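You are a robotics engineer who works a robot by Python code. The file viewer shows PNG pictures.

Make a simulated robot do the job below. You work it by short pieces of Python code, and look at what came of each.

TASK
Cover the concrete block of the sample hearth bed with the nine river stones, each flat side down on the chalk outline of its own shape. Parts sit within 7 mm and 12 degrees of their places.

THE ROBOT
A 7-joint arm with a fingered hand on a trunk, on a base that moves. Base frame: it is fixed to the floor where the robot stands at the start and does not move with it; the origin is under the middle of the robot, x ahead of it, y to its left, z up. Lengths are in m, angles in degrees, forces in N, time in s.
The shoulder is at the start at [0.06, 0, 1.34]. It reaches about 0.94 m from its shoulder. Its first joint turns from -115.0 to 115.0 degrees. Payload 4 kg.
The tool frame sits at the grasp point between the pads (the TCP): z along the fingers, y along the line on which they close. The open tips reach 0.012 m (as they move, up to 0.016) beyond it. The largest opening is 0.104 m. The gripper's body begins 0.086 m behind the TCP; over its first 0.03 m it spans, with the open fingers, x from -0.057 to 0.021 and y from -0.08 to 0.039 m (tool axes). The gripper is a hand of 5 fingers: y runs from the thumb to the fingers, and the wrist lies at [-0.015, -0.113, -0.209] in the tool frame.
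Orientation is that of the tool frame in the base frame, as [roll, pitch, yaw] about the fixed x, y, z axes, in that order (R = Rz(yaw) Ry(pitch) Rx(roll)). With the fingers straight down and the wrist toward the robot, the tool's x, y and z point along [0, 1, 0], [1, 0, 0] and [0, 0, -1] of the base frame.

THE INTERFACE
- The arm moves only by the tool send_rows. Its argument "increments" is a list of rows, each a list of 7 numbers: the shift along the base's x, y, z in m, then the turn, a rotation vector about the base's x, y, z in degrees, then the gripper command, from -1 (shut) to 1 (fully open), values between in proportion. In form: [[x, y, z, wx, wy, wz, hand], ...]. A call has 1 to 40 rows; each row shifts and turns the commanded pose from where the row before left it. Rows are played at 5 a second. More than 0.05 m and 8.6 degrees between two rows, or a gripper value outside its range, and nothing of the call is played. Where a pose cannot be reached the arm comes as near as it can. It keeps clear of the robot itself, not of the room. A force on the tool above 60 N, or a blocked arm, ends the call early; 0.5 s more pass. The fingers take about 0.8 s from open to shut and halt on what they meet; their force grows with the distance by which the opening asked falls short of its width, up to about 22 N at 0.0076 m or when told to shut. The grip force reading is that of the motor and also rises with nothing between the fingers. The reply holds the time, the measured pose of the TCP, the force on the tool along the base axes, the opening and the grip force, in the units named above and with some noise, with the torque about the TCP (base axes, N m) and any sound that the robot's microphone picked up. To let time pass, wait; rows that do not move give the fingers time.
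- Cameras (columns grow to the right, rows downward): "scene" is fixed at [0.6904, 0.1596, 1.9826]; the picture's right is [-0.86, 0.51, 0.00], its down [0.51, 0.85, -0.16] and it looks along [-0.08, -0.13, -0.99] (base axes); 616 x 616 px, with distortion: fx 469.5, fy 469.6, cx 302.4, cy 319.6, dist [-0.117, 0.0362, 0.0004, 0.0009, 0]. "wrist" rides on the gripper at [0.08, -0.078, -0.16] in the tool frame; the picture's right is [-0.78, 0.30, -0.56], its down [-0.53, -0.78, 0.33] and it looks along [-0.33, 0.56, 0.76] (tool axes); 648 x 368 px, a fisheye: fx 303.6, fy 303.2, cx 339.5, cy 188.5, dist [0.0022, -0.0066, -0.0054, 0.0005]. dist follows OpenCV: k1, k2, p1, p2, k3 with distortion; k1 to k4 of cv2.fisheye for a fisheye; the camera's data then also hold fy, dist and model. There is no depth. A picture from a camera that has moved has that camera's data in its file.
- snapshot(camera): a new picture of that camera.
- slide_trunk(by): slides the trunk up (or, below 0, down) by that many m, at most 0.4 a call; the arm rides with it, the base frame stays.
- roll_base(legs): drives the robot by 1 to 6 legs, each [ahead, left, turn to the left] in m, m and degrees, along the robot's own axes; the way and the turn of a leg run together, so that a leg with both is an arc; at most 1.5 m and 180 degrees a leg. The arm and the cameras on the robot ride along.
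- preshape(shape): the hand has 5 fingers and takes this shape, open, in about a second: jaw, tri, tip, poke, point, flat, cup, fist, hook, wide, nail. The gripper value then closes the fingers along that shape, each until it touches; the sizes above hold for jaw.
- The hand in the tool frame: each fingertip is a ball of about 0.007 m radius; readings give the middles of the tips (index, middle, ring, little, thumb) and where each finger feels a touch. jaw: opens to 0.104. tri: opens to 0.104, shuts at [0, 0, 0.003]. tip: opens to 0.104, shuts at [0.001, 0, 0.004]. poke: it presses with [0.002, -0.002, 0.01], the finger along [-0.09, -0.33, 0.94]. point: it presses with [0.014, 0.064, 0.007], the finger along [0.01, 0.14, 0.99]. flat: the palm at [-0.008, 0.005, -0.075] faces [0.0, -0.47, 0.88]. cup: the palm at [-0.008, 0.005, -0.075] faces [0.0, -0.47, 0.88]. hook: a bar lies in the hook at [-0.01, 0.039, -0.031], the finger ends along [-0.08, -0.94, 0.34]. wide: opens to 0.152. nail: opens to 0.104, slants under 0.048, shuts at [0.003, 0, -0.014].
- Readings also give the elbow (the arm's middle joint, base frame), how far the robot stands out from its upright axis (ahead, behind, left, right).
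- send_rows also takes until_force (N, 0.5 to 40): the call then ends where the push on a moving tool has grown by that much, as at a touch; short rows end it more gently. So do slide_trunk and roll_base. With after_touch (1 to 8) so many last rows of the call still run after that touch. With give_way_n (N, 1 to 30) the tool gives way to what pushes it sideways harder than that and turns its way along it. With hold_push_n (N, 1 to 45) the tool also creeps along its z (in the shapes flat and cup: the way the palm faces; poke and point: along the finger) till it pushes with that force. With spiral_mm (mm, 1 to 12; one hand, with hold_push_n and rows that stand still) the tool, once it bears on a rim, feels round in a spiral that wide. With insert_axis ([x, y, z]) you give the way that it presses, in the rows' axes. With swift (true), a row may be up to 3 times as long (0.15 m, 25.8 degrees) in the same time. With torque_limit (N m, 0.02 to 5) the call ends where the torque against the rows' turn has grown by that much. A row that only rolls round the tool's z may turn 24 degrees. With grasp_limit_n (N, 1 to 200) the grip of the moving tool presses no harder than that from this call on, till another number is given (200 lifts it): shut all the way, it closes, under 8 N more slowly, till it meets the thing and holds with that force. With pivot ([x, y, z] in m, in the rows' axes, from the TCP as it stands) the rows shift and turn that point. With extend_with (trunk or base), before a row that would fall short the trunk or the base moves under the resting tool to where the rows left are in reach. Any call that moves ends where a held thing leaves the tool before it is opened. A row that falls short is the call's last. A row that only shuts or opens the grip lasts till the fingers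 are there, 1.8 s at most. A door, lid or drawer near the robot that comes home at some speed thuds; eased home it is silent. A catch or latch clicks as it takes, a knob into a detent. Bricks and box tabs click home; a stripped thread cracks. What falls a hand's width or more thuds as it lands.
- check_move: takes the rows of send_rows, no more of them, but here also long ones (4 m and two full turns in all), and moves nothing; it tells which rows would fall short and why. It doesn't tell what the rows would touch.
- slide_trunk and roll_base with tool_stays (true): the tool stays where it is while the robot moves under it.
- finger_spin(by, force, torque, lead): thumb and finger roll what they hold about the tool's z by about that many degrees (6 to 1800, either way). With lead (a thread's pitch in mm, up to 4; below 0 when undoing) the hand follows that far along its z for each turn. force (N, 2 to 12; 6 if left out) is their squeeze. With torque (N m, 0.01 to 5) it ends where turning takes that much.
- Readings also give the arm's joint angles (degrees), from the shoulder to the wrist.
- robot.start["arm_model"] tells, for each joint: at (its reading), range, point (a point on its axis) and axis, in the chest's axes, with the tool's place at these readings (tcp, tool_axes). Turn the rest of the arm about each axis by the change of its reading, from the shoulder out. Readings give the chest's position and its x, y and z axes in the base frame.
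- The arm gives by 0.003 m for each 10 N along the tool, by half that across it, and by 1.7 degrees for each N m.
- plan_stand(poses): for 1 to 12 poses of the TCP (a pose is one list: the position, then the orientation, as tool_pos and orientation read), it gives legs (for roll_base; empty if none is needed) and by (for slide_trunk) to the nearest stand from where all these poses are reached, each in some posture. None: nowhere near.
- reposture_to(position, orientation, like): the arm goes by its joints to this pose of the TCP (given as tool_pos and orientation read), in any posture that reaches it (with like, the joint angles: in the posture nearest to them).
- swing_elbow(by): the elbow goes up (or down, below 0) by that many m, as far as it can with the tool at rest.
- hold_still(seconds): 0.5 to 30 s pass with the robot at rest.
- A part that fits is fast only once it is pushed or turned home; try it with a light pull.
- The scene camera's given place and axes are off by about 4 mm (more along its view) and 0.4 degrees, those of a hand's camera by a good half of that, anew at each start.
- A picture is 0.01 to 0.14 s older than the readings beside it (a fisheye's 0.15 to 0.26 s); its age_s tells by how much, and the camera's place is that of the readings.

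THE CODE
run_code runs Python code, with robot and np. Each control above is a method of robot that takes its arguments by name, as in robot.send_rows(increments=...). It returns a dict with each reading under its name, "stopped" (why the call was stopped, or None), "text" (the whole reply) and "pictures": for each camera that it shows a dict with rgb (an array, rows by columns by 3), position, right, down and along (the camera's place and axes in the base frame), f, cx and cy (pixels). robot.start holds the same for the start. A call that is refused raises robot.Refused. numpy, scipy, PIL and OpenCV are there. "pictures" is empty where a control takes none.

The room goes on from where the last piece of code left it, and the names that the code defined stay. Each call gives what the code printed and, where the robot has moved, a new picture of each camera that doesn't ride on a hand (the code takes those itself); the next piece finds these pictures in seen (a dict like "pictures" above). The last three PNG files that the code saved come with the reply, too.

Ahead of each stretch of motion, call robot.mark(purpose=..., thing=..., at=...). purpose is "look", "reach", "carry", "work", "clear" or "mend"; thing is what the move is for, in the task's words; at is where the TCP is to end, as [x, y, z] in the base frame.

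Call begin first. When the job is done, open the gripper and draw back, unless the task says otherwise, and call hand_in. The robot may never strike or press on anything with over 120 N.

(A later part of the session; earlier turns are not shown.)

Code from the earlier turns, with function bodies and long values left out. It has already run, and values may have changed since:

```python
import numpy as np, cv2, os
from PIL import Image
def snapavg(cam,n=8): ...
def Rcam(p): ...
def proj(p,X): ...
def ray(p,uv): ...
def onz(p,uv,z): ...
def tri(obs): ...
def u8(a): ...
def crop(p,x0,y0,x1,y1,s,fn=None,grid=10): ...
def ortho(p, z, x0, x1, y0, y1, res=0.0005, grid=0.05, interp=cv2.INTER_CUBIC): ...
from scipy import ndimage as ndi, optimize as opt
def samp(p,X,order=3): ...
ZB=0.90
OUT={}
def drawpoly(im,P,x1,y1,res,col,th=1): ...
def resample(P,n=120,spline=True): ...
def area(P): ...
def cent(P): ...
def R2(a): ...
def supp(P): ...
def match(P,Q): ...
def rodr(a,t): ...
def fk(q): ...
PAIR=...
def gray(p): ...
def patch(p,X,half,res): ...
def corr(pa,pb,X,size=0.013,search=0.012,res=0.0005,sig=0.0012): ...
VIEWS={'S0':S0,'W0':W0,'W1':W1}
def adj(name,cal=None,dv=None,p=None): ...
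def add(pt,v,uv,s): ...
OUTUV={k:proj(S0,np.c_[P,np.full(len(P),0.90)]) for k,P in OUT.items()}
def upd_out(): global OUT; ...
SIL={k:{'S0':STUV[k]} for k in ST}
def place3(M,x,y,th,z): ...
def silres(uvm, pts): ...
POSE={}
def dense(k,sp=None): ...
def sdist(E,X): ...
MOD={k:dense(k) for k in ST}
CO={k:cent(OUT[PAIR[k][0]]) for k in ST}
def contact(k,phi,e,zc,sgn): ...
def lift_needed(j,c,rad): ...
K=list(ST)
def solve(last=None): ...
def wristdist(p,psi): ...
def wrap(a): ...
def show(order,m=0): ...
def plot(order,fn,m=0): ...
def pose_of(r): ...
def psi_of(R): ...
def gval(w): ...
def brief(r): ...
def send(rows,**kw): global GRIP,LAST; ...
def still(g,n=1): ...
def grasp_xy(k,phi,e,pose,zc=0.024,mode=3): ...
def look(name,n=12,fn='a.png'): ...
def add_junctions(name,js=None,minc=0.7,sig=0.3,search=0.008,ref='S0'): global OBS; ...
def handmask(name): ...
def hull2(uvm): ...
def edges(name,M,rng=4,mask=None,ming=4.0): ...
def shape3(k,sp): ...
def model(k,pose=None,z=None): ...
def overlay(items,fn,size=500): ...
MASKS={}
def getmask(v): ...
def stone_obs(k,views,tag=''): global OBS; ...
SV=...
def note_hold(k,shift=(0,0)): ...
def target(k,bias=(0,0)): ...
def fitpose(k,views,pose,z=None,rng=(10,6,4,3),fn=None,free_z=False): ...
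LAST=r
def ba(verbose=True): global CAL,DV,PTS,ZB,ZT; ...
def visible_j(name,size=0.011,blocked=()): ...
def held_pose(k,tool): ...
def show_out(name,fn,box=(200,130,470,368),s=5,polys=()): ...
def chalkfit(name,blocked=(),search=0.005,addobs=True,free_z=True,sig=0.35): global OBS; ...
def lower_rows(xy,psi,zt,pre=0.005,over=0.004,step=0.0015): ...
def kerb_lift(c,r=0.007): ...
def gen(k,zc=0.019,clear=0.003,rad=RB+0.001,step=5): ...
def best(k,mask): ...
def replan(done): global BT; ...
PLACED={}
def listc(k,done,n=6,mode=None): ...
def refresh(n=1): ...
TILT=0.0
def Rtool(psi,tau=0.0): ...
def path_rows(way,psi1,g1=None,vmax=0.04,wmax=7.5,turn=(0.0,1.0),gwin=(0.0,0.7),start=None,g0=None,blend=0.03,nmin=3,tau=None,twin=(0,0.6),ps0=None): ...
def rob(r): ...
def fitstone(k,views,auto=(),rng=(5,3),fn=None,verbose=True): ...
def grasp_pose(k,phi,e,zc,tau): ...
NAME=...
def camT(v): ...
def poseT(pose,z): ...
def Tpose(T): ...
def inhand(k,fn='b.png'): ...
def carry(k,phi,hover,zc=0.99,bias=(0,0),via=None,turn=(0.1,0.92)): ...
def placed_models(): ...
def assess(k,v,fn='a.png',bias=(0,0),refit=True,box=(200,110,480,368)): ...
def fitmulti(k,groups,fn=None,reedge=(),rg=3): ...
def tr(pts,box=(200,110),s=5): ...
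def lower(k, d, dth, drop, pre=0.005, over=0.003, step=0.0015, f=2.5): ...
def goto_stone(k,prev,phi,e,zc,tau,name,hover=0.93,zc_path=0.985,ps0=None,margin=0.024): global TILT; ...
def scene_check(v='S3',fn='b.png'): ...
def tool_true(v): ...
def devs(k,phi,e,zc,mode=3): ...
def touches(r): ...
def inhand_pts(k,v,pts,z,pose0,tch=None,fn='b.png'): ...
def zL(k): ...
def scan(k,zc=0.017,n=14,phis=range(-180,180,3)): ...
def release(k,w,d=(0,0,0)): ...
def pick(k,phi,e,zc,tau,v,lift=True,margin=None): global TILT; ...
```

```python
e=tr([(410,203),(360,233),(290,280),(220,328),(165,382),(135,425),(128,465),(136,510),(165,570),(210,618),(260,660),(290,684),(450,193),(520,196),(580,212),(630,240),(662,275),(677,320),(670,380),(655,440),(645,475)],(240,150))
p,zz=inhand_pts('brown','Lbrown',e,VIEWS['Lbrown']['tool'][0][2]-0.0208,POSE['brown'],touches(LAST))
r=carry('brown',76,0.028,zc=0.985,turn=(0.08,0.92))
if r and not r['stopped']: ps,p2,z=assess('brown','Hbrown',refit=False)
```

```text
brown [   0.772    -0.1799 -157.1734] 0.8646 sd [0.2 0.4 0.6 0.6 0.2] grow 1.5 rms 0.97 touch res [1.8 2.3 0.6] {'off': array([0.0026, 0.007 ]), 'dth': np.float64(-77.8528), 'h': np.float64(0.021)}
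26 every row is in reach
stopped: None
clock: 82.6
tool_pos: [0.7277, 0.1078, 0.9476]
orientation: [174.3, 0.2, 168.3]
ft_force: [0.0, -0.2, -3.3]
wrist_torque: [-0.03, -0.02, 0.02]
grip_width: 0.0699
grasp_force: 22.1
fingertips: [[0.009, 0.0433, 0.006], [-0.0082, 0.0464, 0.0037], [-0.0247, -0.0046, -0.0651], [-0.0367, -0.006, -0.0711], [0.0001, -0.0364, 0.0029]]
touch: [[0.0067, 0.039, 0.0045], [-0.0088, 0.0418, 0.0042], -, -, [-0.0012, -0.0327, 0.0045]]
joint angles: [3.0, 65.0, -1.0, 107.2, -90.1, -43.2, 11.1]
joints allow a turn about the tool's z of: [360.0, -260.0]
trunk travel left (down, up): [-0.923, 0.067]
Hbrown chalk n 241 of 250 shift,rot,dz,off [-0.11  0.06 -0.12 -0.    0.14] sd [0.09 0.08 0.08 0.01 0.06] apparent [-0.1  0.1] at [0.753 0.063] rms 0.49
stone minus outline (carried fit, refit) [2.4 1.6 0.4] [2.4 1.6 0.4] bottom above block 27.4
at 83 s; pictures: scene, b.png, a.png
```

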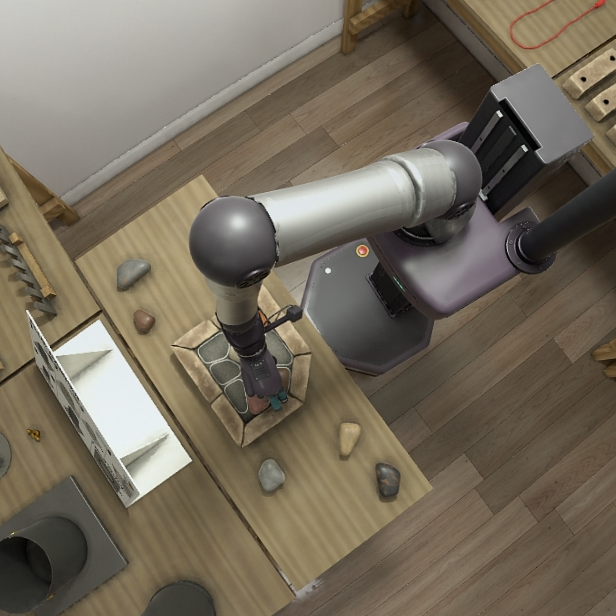

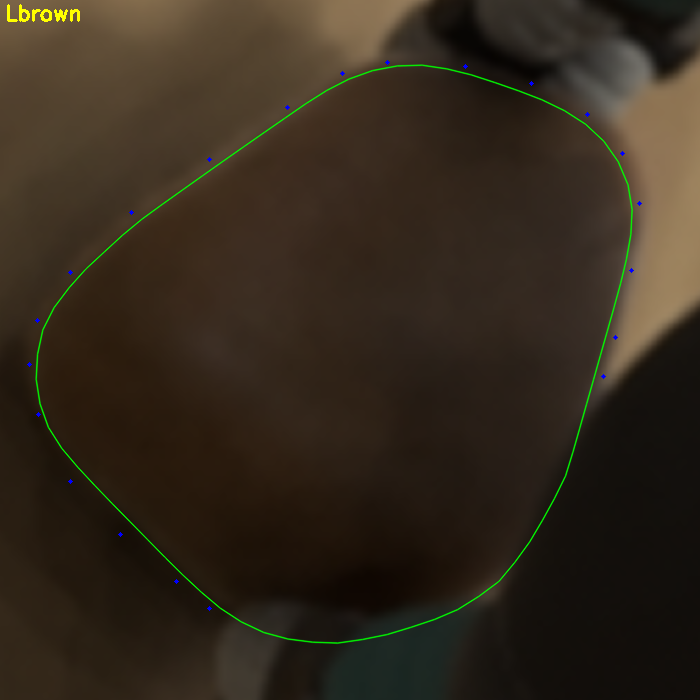

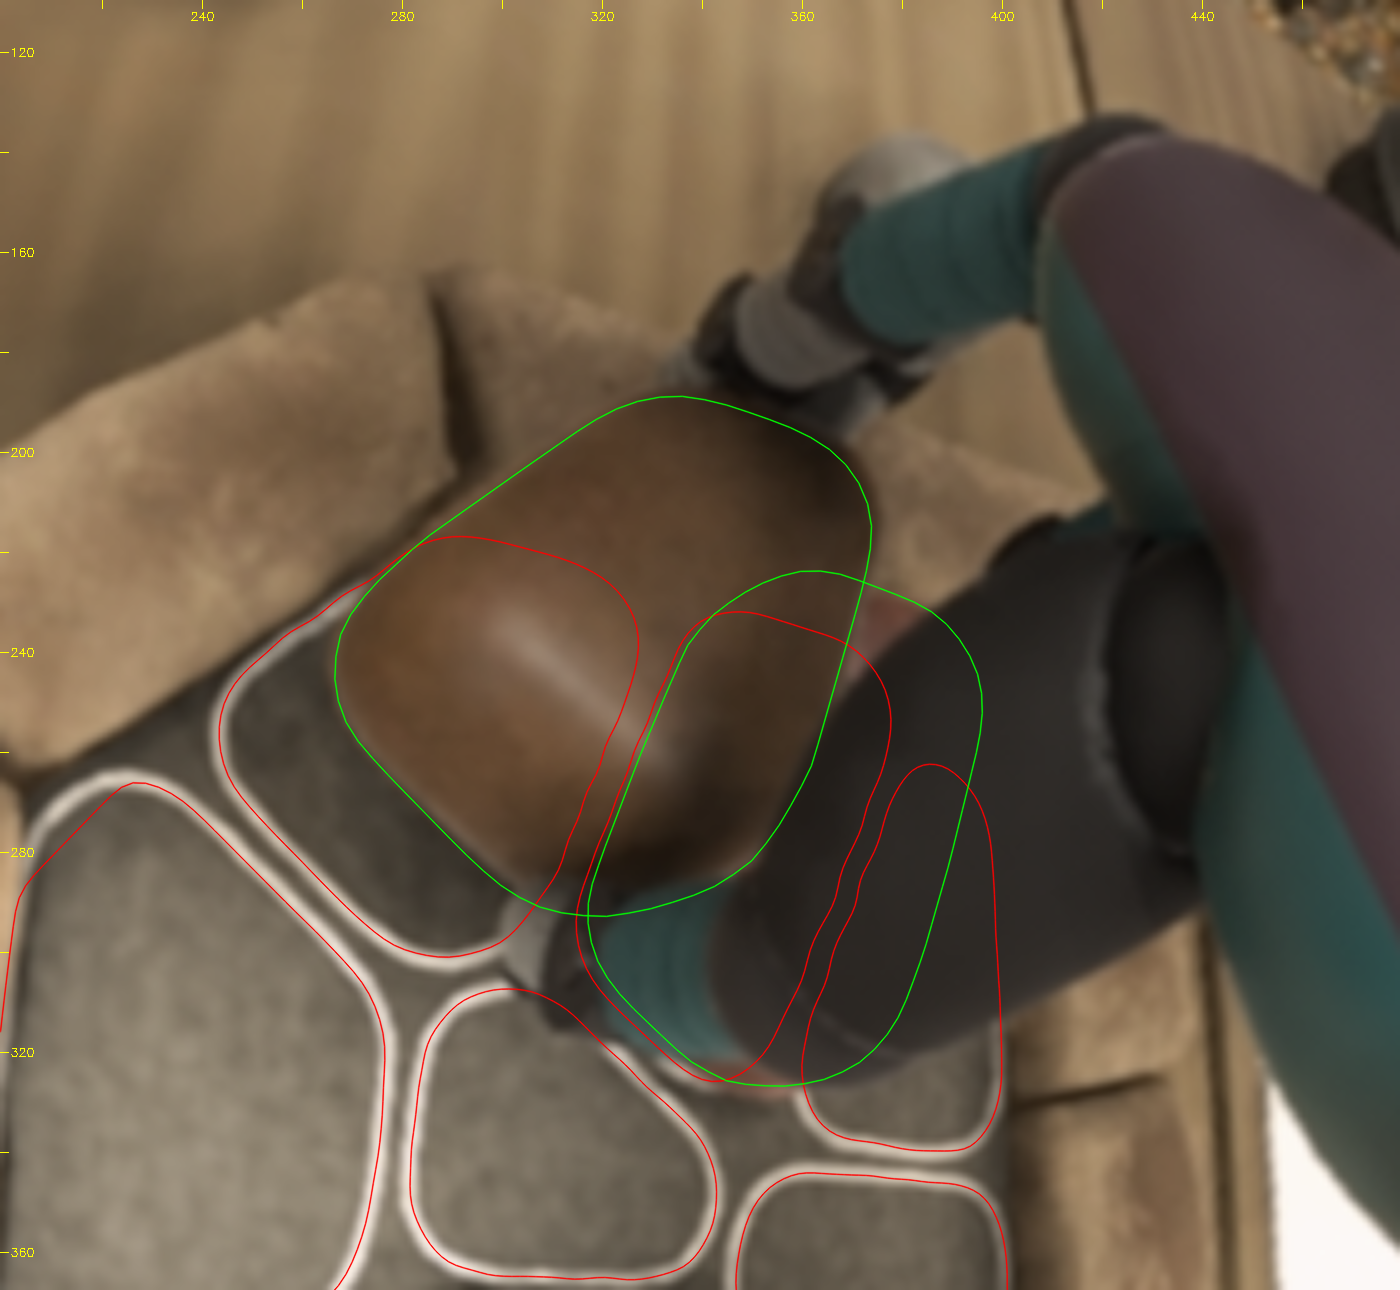

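```python
r=lower('brown',(-2.6,-1.2),-0.4,z-ZB,pre=0.007,f=3.5)
ps,p2,z=assess('brown','Pbrown',refit=False)
scan('grey',n=4,phis=range(-30,30,2))
```

```text
stopped: stopped in row 12: the force on the tool changed by as much as was asked; the commanded pose now lies on the row's line, as far along as the tool got
clock: 85.5
tool_pos: [0.7247, 0.1044, 0.9247]
orientation: [174.2, 0.2, 167.7]
ft_force: [0.5, -0.3, -2.3]
wrist_torque: [0.01, -0.05, -0.01]
grip_width: 0.0692
grasp_force: 22.5
fingertips: [[0.009, 0.0433, 0.006], [-0.0095, 0.046, 0.0039], [-0.0247, -0.0046, -0.0651], [-0.0367, -0.006, -0.0711], [0.0001, -0.0364, 0.0029]]
touch: [[0.0075, 0.0392, 0.0042], [-0.0102, 0.0417, 0.0036], -, -, [0.0001, -0.0316, 0.004]]
joint angles: [3.7, 68.8, -0.6, 105.6, -87.7, -43.0, 7.9]
joints allow a turn about the tool's z of: [360.0, -260.0]
trunk travel left (down, up): [-0.925, 0.065]
stopped in row 12: the force on the tool changed by as much as was asked; the commanded pose now lies on the row's line, as far along as the tool got
expected touch z 0.9202
Pbrown chalk n 199 of 208 shift,rot,dz,off [ 0.13  0.34 -0.08 -0.    0.26] sd [0.08 0.08 0.07 0.01 0.05] apparent [0.1 0.3] at [0.763 0.058] rms 0.31
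stone minus outline (carried fit, refit) [-1.2 -0.7 -0.1] [-1.2 -0.7 -0.1] bottom above block 4.7
q,phi,pick,e,w,dev,clear,kerb (np.float64(0.18), 4, -82, 1, 56, [-1, 7, -1], np.float64(4.7), [5.5, 0.0, 0.0])
q,phi,pick,e,w,dev,clear,kerb (np.float64(1.25), 12, -74, 5, 57, [7, 11, -7], np.float64(14.5), [5.5, 0.0, 0.0])
q,phi,pick,e,w,dev,clear,kerb (np.float64(1.99), -4, -90, 5, 57, [-9, 0, -9], np.float64(3.1), [5.5, 0.0, 0.0])
q,phi,pick,e,w,dev,clear,kerb (np.float64(60.68), -30, -116, 7, 68, [-10, 1, -27], np.float64(-11.8), [5.5, 0.0, 0.0])
at 86 s; pictures: scene, a.png
```

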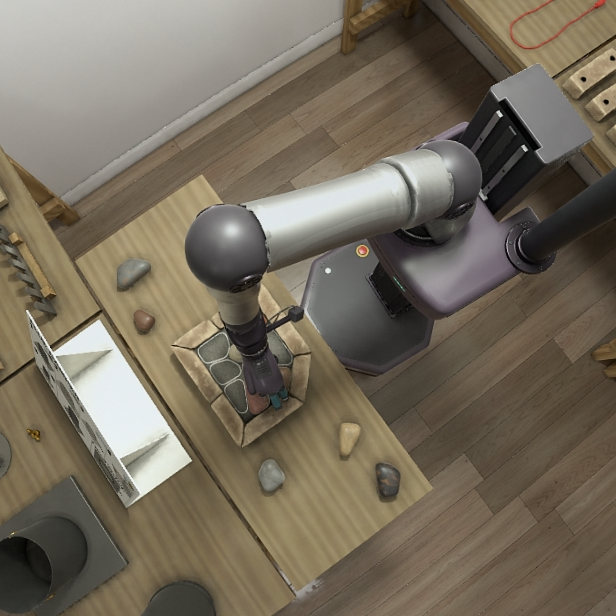

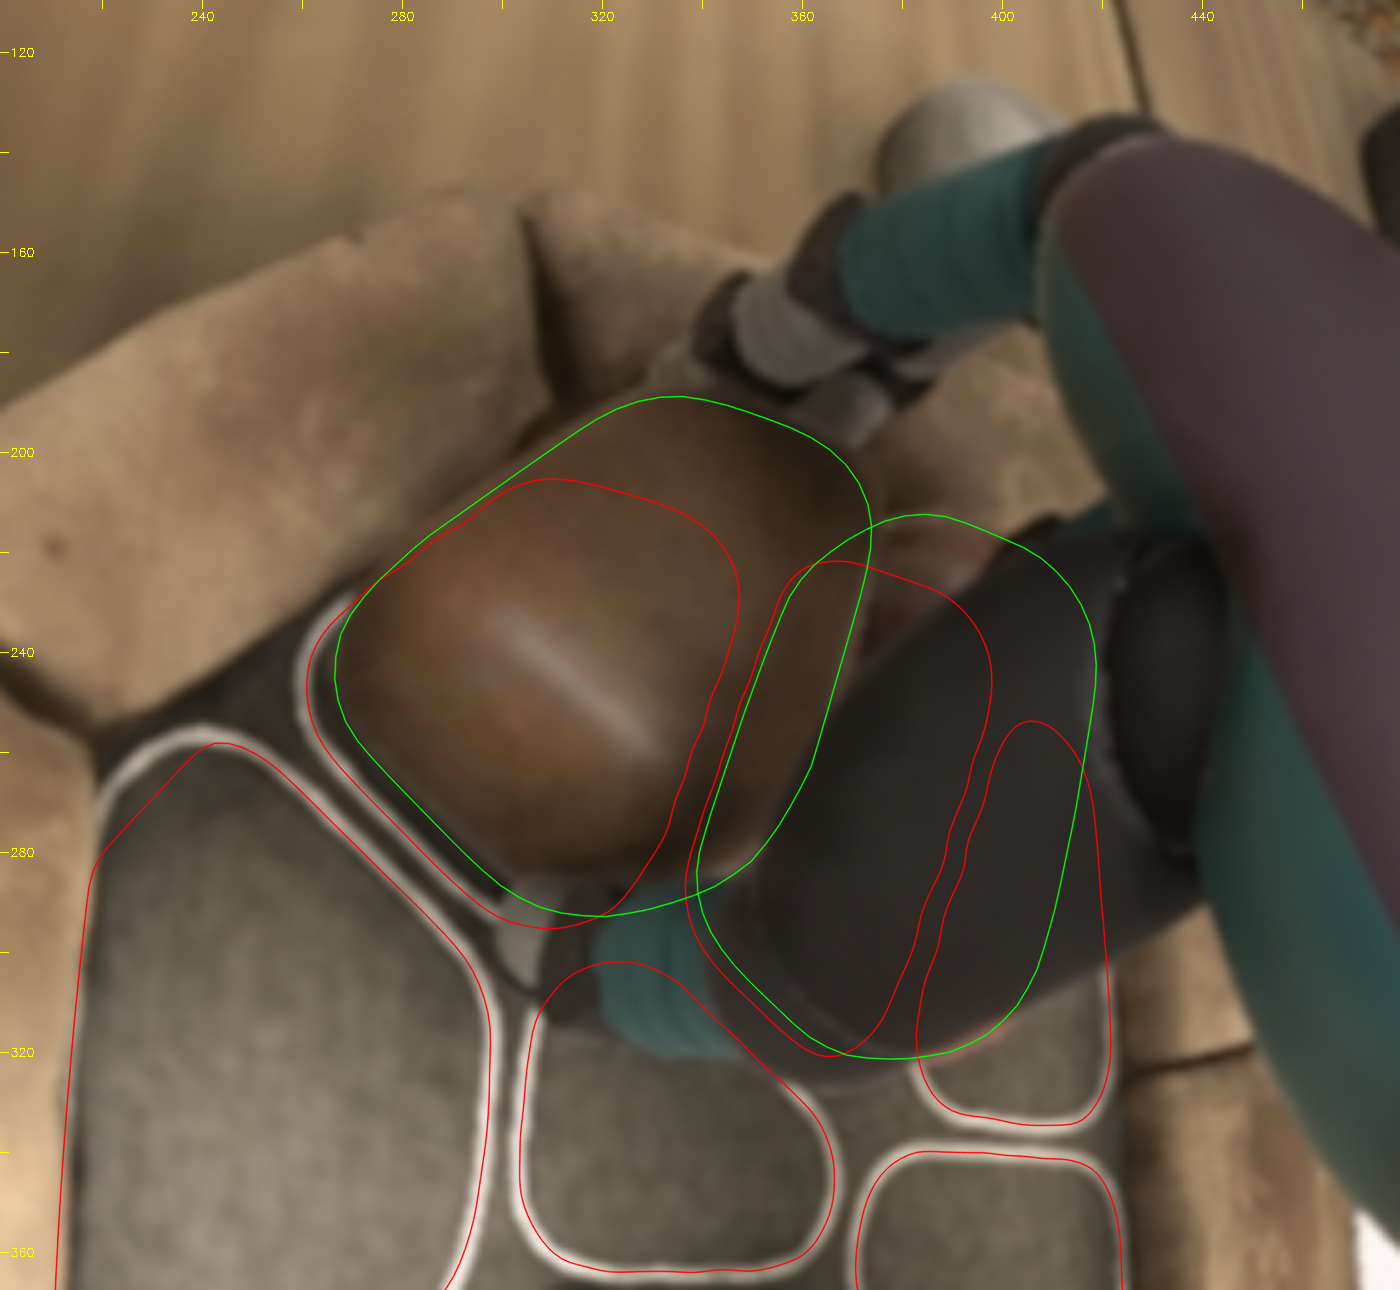

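```python
# mend the traced corner of outline I from the close pictures
def retrace(o,views,rng=0.004):
    P=OUT[o]; c=cent(P); U=(P-c)/np.linalg.norm(P-c,axis=1)[:,None]; ds=np.arange(-0.002,rng,0.0001); acc=[[] for _ in P]
    for v in views:
        cam=adj(v); m=getmask(v); X=np.concatenate([P[:,None]+ds[None,:,None]*U[:,None],np.full((len(P),len(ds),1),ZB)],-1); uv=proj(cam,X)
        ok=(uv[...,0].min(1)>3)&(uv[...,0].max(1)<644)&(uv[...,1].min(1)>3)&(uv[...,1].max(1)<364)
        V=ndi.gaussian_filter1d(ndi.map_coordinates(cam['rgb'][...,2].astype(float),[uv[...,1],uv[...,0]],order=1,mode='nearest'),2,axis=1)
        for i in np.where(ok)[0]:
            if m[int(uv[i,20,1]),int(uv[i,20,0])]: continue
            pk=[j for j in range(2,len(ds)-2) if V[i,j]>=V[i,j-1] and V[i,j]>V[i,j+1] and V[i,j]>1.3*V[i,:j].min()]
            if pk: acc[i].append(ds[pk[0]])
    d=np.array([np.median(a) if a else np.nan for a in acc]); i=np.arange(len(P)); g=~np.isnan(d)
    d=np.interp(i,i[g],d[g],period=len(P)); d=ndi.median_filter(d,3,mode='wrap')
    print(o,g.sum(),(d*1e3).round(1))
    Q=ndi.gaussian_filter1d(P+(d-0.0002)[:,None]*U,0.8,axis=0,mode='wrap'); OUTUV[o]=proj(adj('S0'),np.c_[Q,np.full(len(Q),ZB)]); upd_out()
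retrace('I',['Pbrown','Hbrown','Pcream','Hcream'],0.005)
for k in K: CO[k]=cent(OUT[PAIR[k][0]])
fitstone('grey',SV['grey'],rng=(2,)); MOD['grey']=dense('grey')
r=release('brown',0.082,(0.0007,0.0007,-0.0003))
r=goto_stone('grey','brown',6,0.002,0.017,7,'W7',hover=0.935)
VIEWS['S3']=snapavg('scene',6); scene_check()
```

```text
I 120 [-0.  -0.1 -0.2 -0.2 -0.2 -0.   0.2  0.3  0.3  0.4  0.4  0.4  0.3  0.4  0.3  0.3  0.3  0.5  0.6  0.6  0.6  0.6  0.6  0.7  0.7  0.5  0.5  0.6  0.6  0.4  0.3  0.2  0.2
  0.2  0.1  0.1  0.5  1.2  2.2  3.2  3.8  4.2  4.3  4.2  4.1  3.9  3.2  2.5  1.4  1.3  1.1  1.1  1.1  1.2  1.2  1.   0.7  0.1  0.1  0.2  0.4  0.2  0.5  1.5  1.5  1.5
  1.5  0.5  0.4  0.5  0.7  0.7  0.7  1.   1.   1.   1.   1.   1.3  1.8  1.8  1.6  1.6  1.4  1.4  1.4  1.4  1.3  1.3  1.1  1.1  0.9  0.7  0.7  0.6  0.5  0.3  0.2 -0.1
 -0.1 -0.3 -0.3 -0.1  0.1  0.1  0.1  0.1  0.1  0.1  0.1  0.1 -0.  -0.1 -0.1 -0.  -0.  -0.1 -0.1  0.   0. ]
grey [ 900.55 -310.39  -86.97   40.66   14.02    3.28    0.17    1.01   -2.44   -0.76] rms 0.36
stopped: None
clock: 87.0
tool_pos: [0.7252, 0.1064, 0.9242]
orientation: [174.0, 0.1, 167.9]
ft_force: [0.1, -0.2, -0.2]
wrist_torque: [0.04, 0.0, -0.02]
grip_width: 0.0885
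grasp_force: 0.0
fingertips: [[0.0087, 0.0561, 0.0042], [-0.0091, 0.0492, 0.0036], [-0.0246, -0.0078, -0.0571], [-0.0357, -0.0079, -0.0628], [-0.0001, -0.0501, 0.003]]
touch: [-, [-0.0131, 0.0505, 0.0123], -, -, -]
joint angles: [3.7, 69.1, -0.6, 105.3, -87.8, -43.1, 8.0]
joints allow a turn about the tool's z of: [360.0, -260.0]
trunk travel left (down, up): [-0.925, 0.065]
27 psi -81.0 every row is in reach
stopped: None
clock: 93.7
tool_pos: [0.9018, -0.3128, 0.9336]
orientation: [-173.1, -0.1, 8.8]
ft_force: [0.8, -0.8, 0.3]
wrist_torque: [0.01, -0.01, -0.02]
grip_width: 0.0825
grasp_force: 0.0
fingertips: [[0.0079, 0.0487, 0.0044], [-0.0094, 0.0482, 0.004], [-0.0251, -0.0077, -0.0559], [-0.0359, -0.0075, -0.0617], [0.0002, -0.0484, 0.003]]
joint angles: [6.7, 82.0, -32.0, 61.8, 6.9, 27.4, 66.3]
joints allow a turn about the tool's z of: [50.0, -130.0]
trunk travel left (down, up): [-0.925, 0.065]
at 94 s; pictures: scene, a.png, b.png
```

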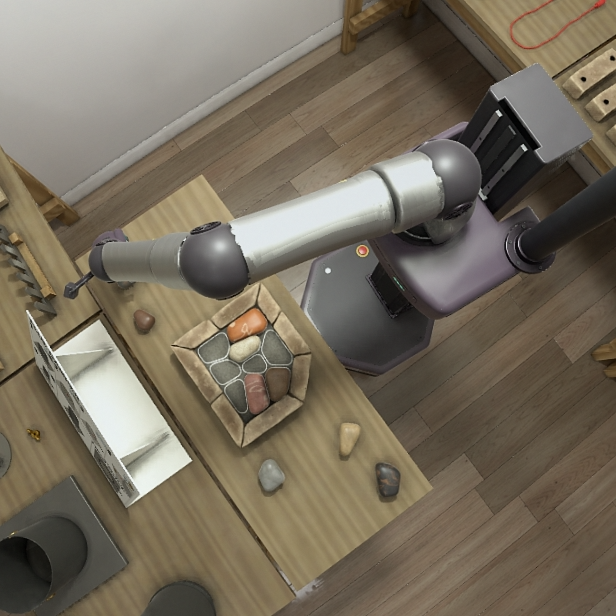

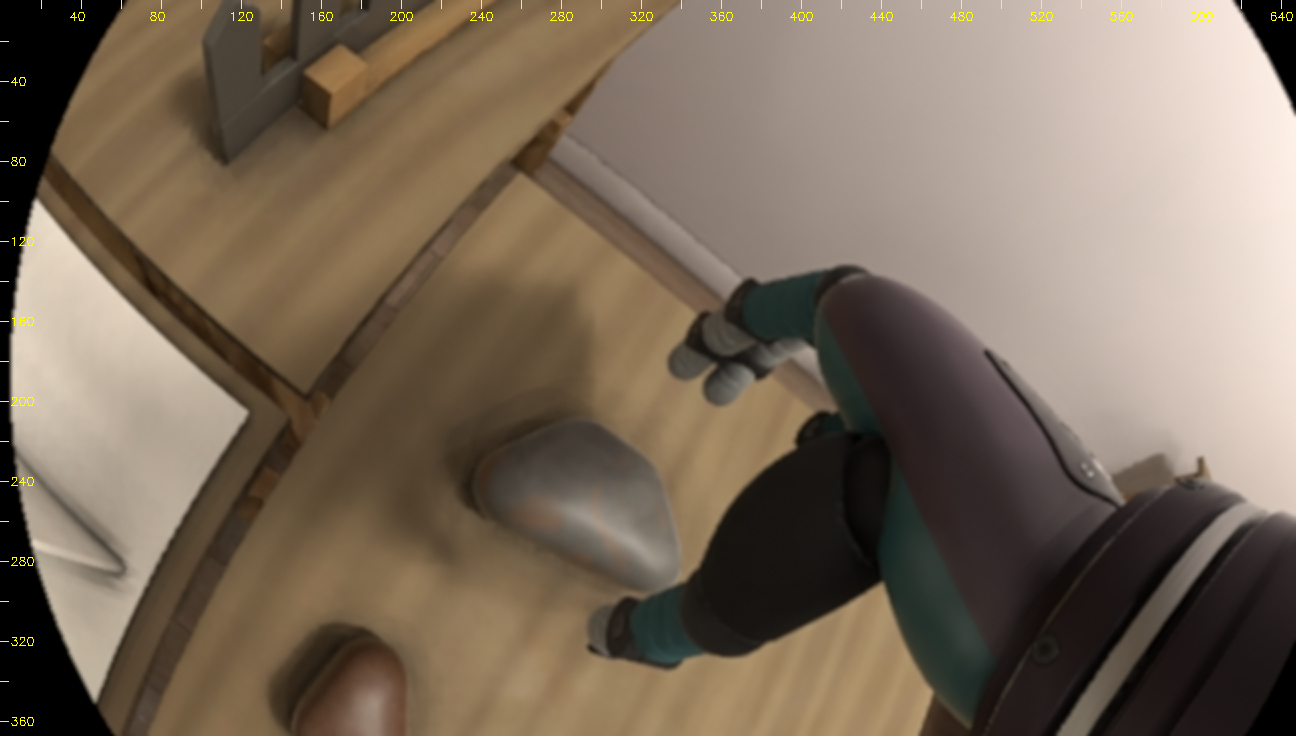

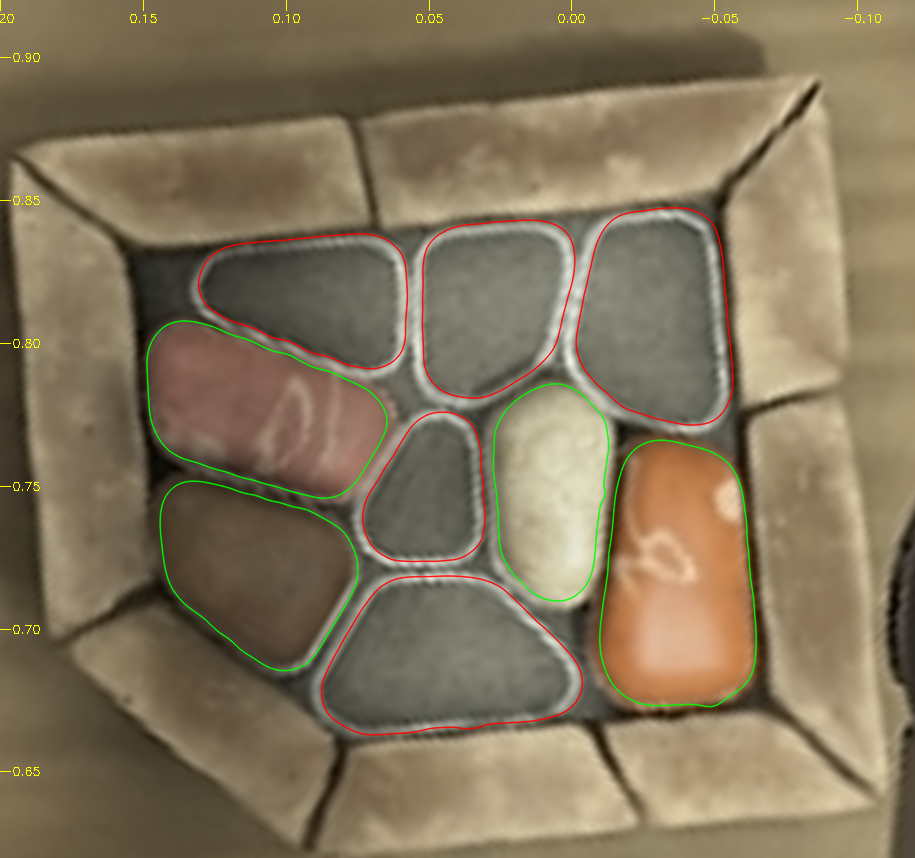

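```python
add('Pw','W7',(124.3,205),0.6); add('Tc','W7',(258,84),1.0)
SV['grey']=SV['grey']+['W7']; fitstone('grey',SV['grey'],auto=['W7'],rng=(5,3))
refresh(1)
overlay([('W7',model('grey'),SIL['grey']['W7'])],'b.png',600)
print(tool_true('W7')[0],VIEWS['W7']['tool'][0])
for phi in (2,4,6,8): print(phi,[(e,devs('grey',phi,e*1e-3,0.017)) for e in (0,1,2,3,4)])
```

```text
grey [ 901.34 -310.53  -86.77   42.7    12.04    2.86    0.17    1.28   -3.27   -1.07] rms 0.49
scene [ 2.  -1.1 -1.3] [ 0.09 -0.16  0.02] wrist [-0.2  1.   2.2] [0.14 0.07 0.05] sd [0.8 0.6 1.1]
ZB 0.8995 1.4 ZT 0.849 1.5 J0 [0.7831 0.0541 0.8995] [0.5 0.5 1.4]
{'W0': 0.57, 'W1': 0.33, 'H2': 0.14, 'W4': 0.28, 'W7': 1.12, 'W6': 0.83, 'P1': 0.21, 'W3': 0.12, 'W5': 0.65, 'W2': 0.17, 'S0': 0.32}
grey [ 901.07 -310.26  -86.91   42.16   13.24    3.27    0.19    0.92   -2.98   -0.99] rms 0.44
small [ 929.66 -187.54  -62.9    36.93   15.46    2.86    0.09   -0.28   -0.58    1.86] rms 0.46
lgrey [846.35 287.07  93.04  43.02  16.81   3.28   0.24   1.33  -3.12  -0.91] rms 0.41
black [619.24 435.22  63.64  39.12  13.17   3.15   0.1    0.64   2.14   0.88] rms 0.39
tan [645.99 305.54 -37.71  36.18  14.84   2.94  -0.05   0.15   1.28  -1.15] rms 0.58
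[ 0.90094092 -0.31286796  0.93362665] [ 0.9018 -0.3128  0.9336]
2 [(0, [-2, 7, 0]), (1, [-2, 7, -1]), (2, [-2, 6, -1]), (3, [-2, 5, -2]), (4, [-2, 4, -2])]
4 [(0, [0, 8, 1]), (1, [0, 8, 1]), (2, [0, 7, 0]), (3, [0, 6, -1]), (4, [0, 6, -2])]
6 [(0, [1, 9, 3]), (1, [2, 9, 2]), (2, [2, 8, 1]), (3, [2, 7, -1]), (4, [2, 7, -3])]
8 [(0, [3, 10, 3]), (1, [3, 10, 2]), (2, [4, 9, 0]), (3, [4, 9, -2]), (4, [4, 8, -3])]
at 94 s; pictures: b.png
```

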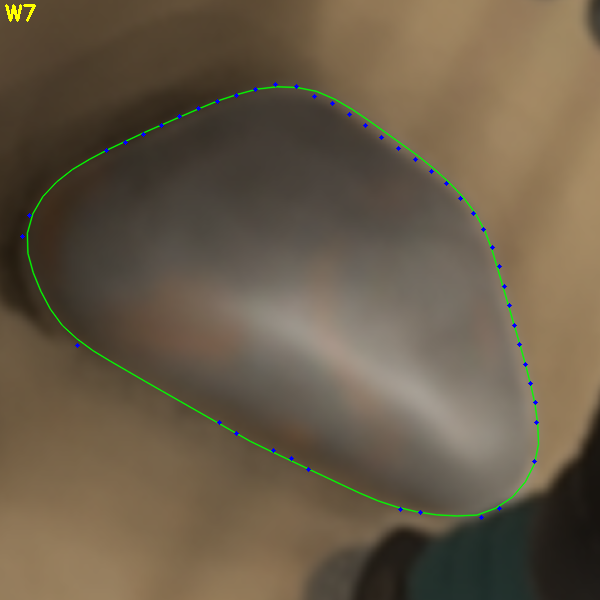

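```python
r=pick('grey',4,0.002,0.0165,7,'W7')
del SV['grey']
```

```text
grasp [ 0.9034 -0.3132  0.869 ] -82.9 0.0561
stopped: None
clock: 97.5
tool_pos: [0.9039, -0.3134, 0.8696]
orientation: [-173.1, 0.1, 7.2]
ft_force: [0.1, 1.5, 0.2]
mean force: [-0.15, 0.03, 0.04]
wrist_torque: [-0.02, 0.03, -0.02]
grip_width: 0.0495
grasp_force: 21.8
fingertips: [[0.0085, 0.0333, 0.0044], [-0.0082, 0.0319, 0.0029], [-0.0245, -0.0073, -0.0588], [-0.0363, -0.0081, -0.0647], [0.0002, -0.0331, 0.0032]]
touch: [[0.008, 0.0278, 0.0046], [-0.0077, 0.0271, 0.0038], -, -, [-0.0002, -0.0279, 0.0024]]
joint angles: [7.8, 91.9, -33.2, 52.5, 8.0, 28.4, 71.1]
joints allow a turn about the tool's z of: [40.0, -110.0]
trunk travel left (down, up): [-0.925, 0.065]
stopped: None
clock: 98.9
tool_pos: [0.9045, -0.313, 0.8849]
orientation: [-173.0, 0.1, 7.2]
ft_force: [0.5, 0.1, -4.0]
mean force: [0.32, -0.16, -3.48]
wrist_torque: [-0.01, -0.01, -0.04]
grip_width: 0.0459
grasp_force: 21.5
fingertips: [[0.0097, 0.033, 0.0036], [-0.0083, 0.0314, 0.0033], [-0.0254, -0.0036, -0.0657], [-0.0366, -0.0059, -0.07], [0.0002, -0.0331, 0.0032]]
touch: [[0.0083, 0.029, 0.0042], [-0.008, 0.0277, 0.0039], -, -, [0.0009, -0.0261, 0.0032]]
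joint angles: [7.4, 89.7, -33.0, 54.8, 8.0, 28.2, 70.3]
joints allow a turn about the tool's z of: [40.0, -110.0]
trunk travel left (down, up): [-0.925, 0.065]
at 99 s; pictures: scene, a.png
```

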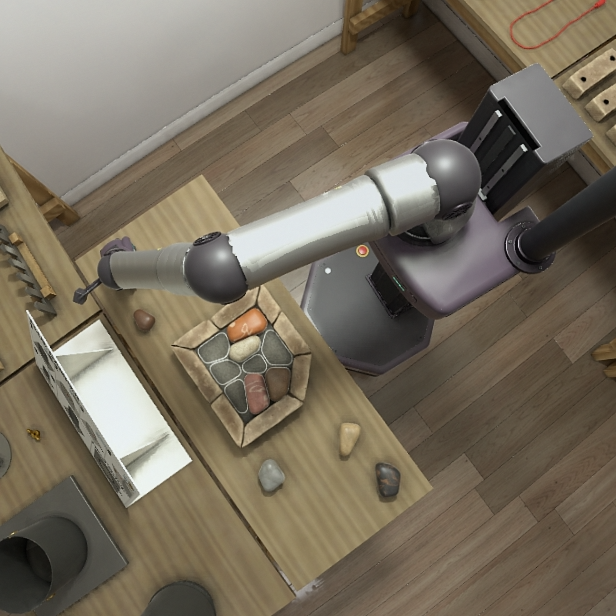

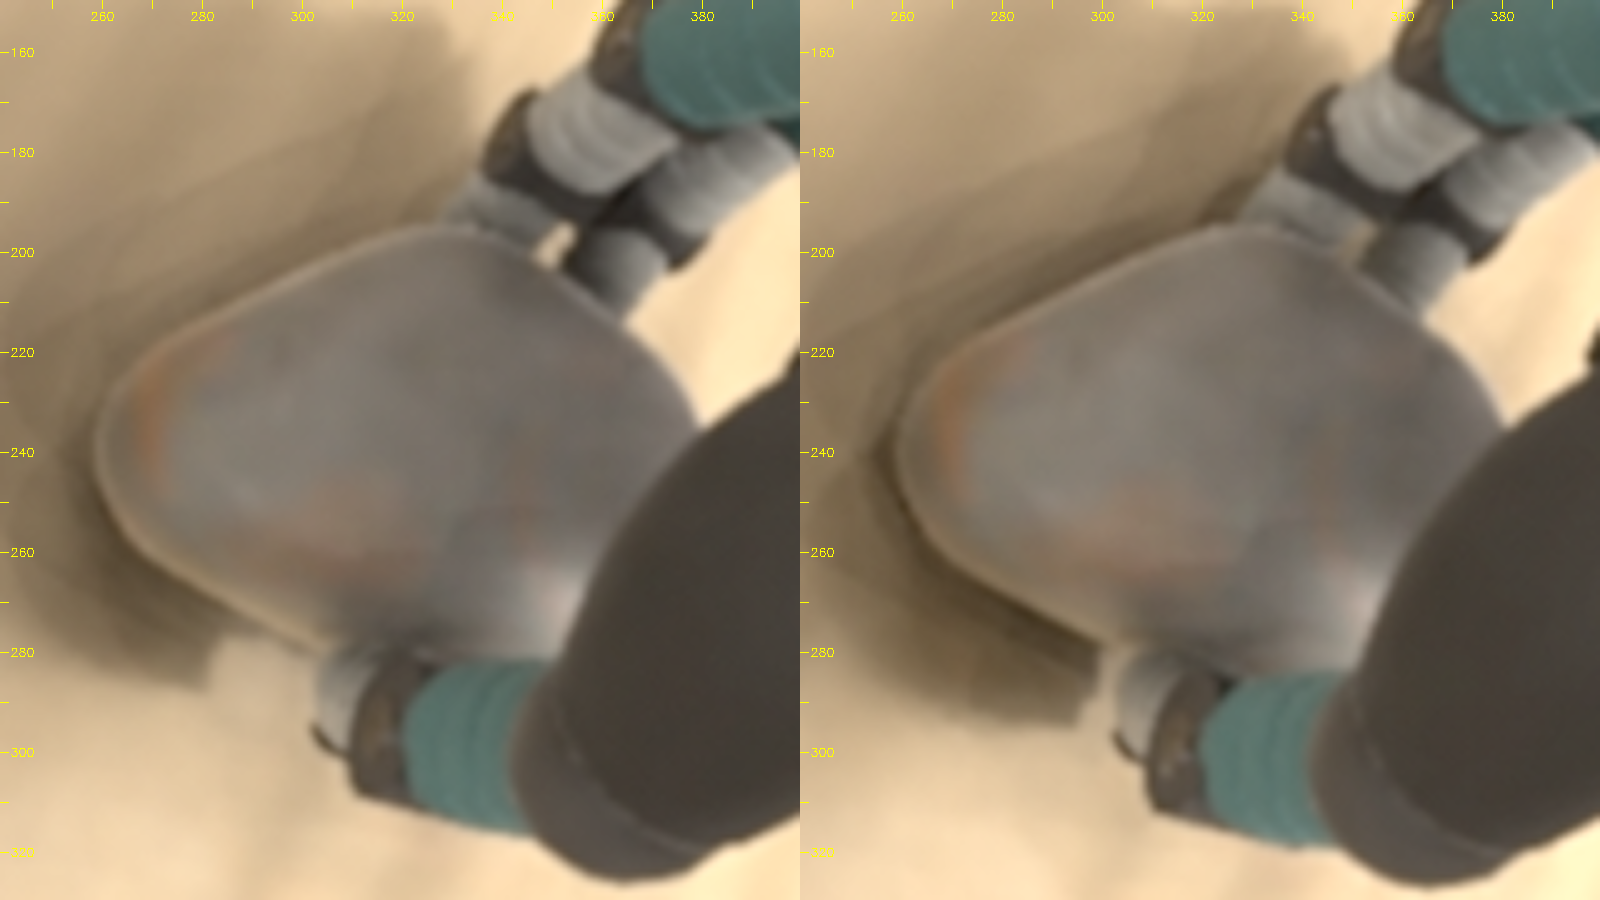

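```python
r=robot.hold_still(seconds=0.8); LAST=r; brief(r)
old=VIEWS['Lgrey']; look('Lgrey',fn=None)
def gam(p): q=dict(p); q['rgb']=255*(np.clip(p['rgb']/np.percentile(p['rgb'][150:330,240:400],99),0,1))**0.7; return q
Image.fromarray(np.hstack([crop(gam(p),240,150,400,330,5) for p in (VIEWS['Lgrey'],old)])).save('a.png')
```

```text
stopped: None
clock: 99.7
tool_pos: [0.9048, -0.3127, 0.885]
orientation: [-173.0, 0.1, 7.2]
ft_force: [0.7, 0.4, -3.5]
mean force: [-0.06, -0.15, -3.8]
wrist_torque: [-0.03, -0.03, 0.0]
grip_width: 0.0459
grasp_force: 21.6
fingertips: [[0.0097, 0.033, 0.0036], [-0.0083, 0.0314, 0.0033], [-0.0254, -0.0036, -0.0657], [-0.0366, -0.0059, -0.07], [0.0002, -0.0331, 0.0032]]
touch: [[0.0094, 0.0291, 0.0039], [-0.0083, 0.028, 0.004], -, -, [0.002, -0.0279, 0.0034]]
joint angles: [7.4, 89.7, -33.0, 54.8, 8.0, 28.3, 70.3]
trunk travel left (down, up): [-0.925, 0.065]
at 100 s; pictures: scene, a.png
```

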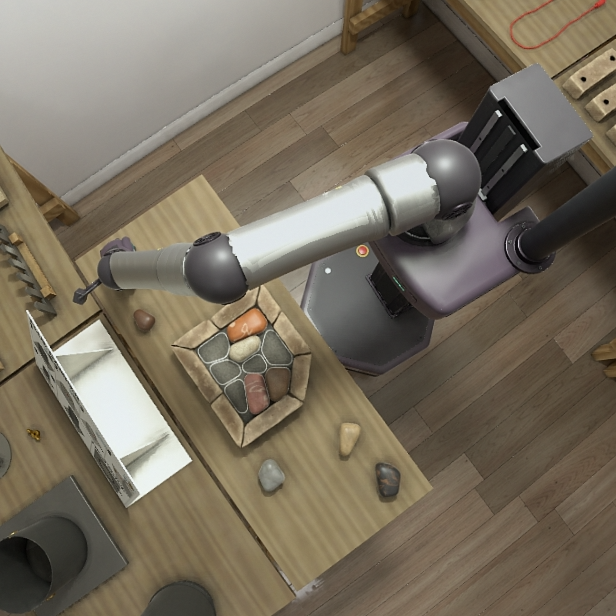

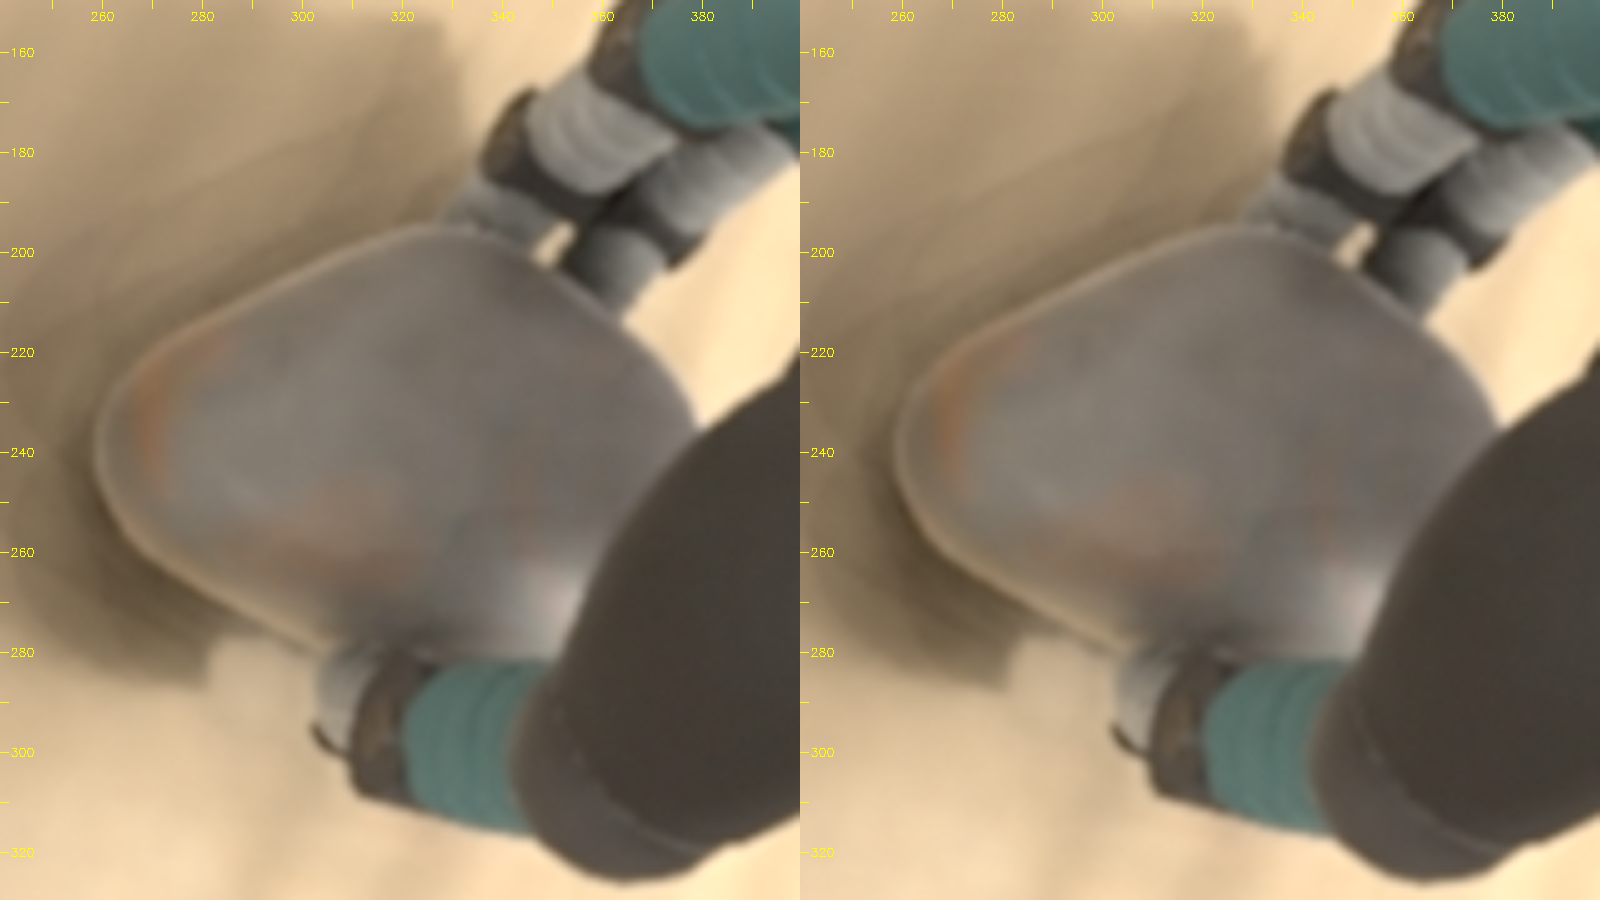

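```python
e=tr([(430,224),(385,232),(320,260),(250,298),(180,337),(130,372),(103,410),(94,455),(104,505),(135,548),(190,587),(260,625),(315,652),(490,232),(540,257),(600,298),(650,342),(682,385),(697,415)],(240,150))
p,zz=inhand_pts('grey','Lgrey',e,VIEWS['Lgrey']['tool'][0][2]-0.0208,POSE['grey'],touches(LAST))
r=carry('grey',4,0.032,zc=0.99,turn=(0.1,0.88))
if r and not r['stopped']: ps,p2,z=assess('grey','Hgrey',refit=False)
```

```text
grey [  0.9033  -0.3105 -83.9294] 0.8645 sd [0.3 0.3 0.7 0.6 0.3] grow 0.2 rms 0.98 touch res [0.9 0.3 1.3] {'off': array([-0.0024, -0.0012]), 'dth': np.float64(-1.1171), 'h': np.float64(0.0205)}
20 every row is in reach
stopped: None
clock: 104.7
tool_pos: [0.6939, 0.0443, 0.9521]
orientation: [-172.7, 0.3, 90.9]
ft_force: [0.3, 0.3, -3.5]
wrist_torque: [0.02, -0.01, -0.01]
grip_width: 0.046
grasp_force: 22.2
fingertips: [[0.0097, 0.033, 0.0036], [-0.0083, 0.0314, 0.0033], [-0.0254, -0.0036, -0.0657], [-0.0366, -0.0059, -0.07], [0.0002, -0.0331, 0.0032]]
touch: [[0.009, 0.0285, 0.0049], [-0.0084, 0.0284, 0.0037], -, -, [-0.0001, -0.0267, 0.003]]
joint angles: [-23.1, 61.7, -15.5, 127.5, -7.7, -37.5, 25.2]
joints allow a turn about the tool's z of: [220.0, -340.0]
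trunk travel left (down, up): [-0.925, 0.065]
Hgrey chalk n 165 of 165 shift,rot,dz,off [ 0.84 -0.34  0.08  0.    0.35] sd [0.09 0.09 0.08 0.01 0.08] apparent [ 0.8 -0.3] at [0.797 0.06 ] rms 0.32
stone minus outline (carried fit, refit) [-0.5  0.3 -0.2] [-0.5  0.3 -0.2] bottom above block 31.7
at 105 s; pictures: scene, b.png, a.png
```

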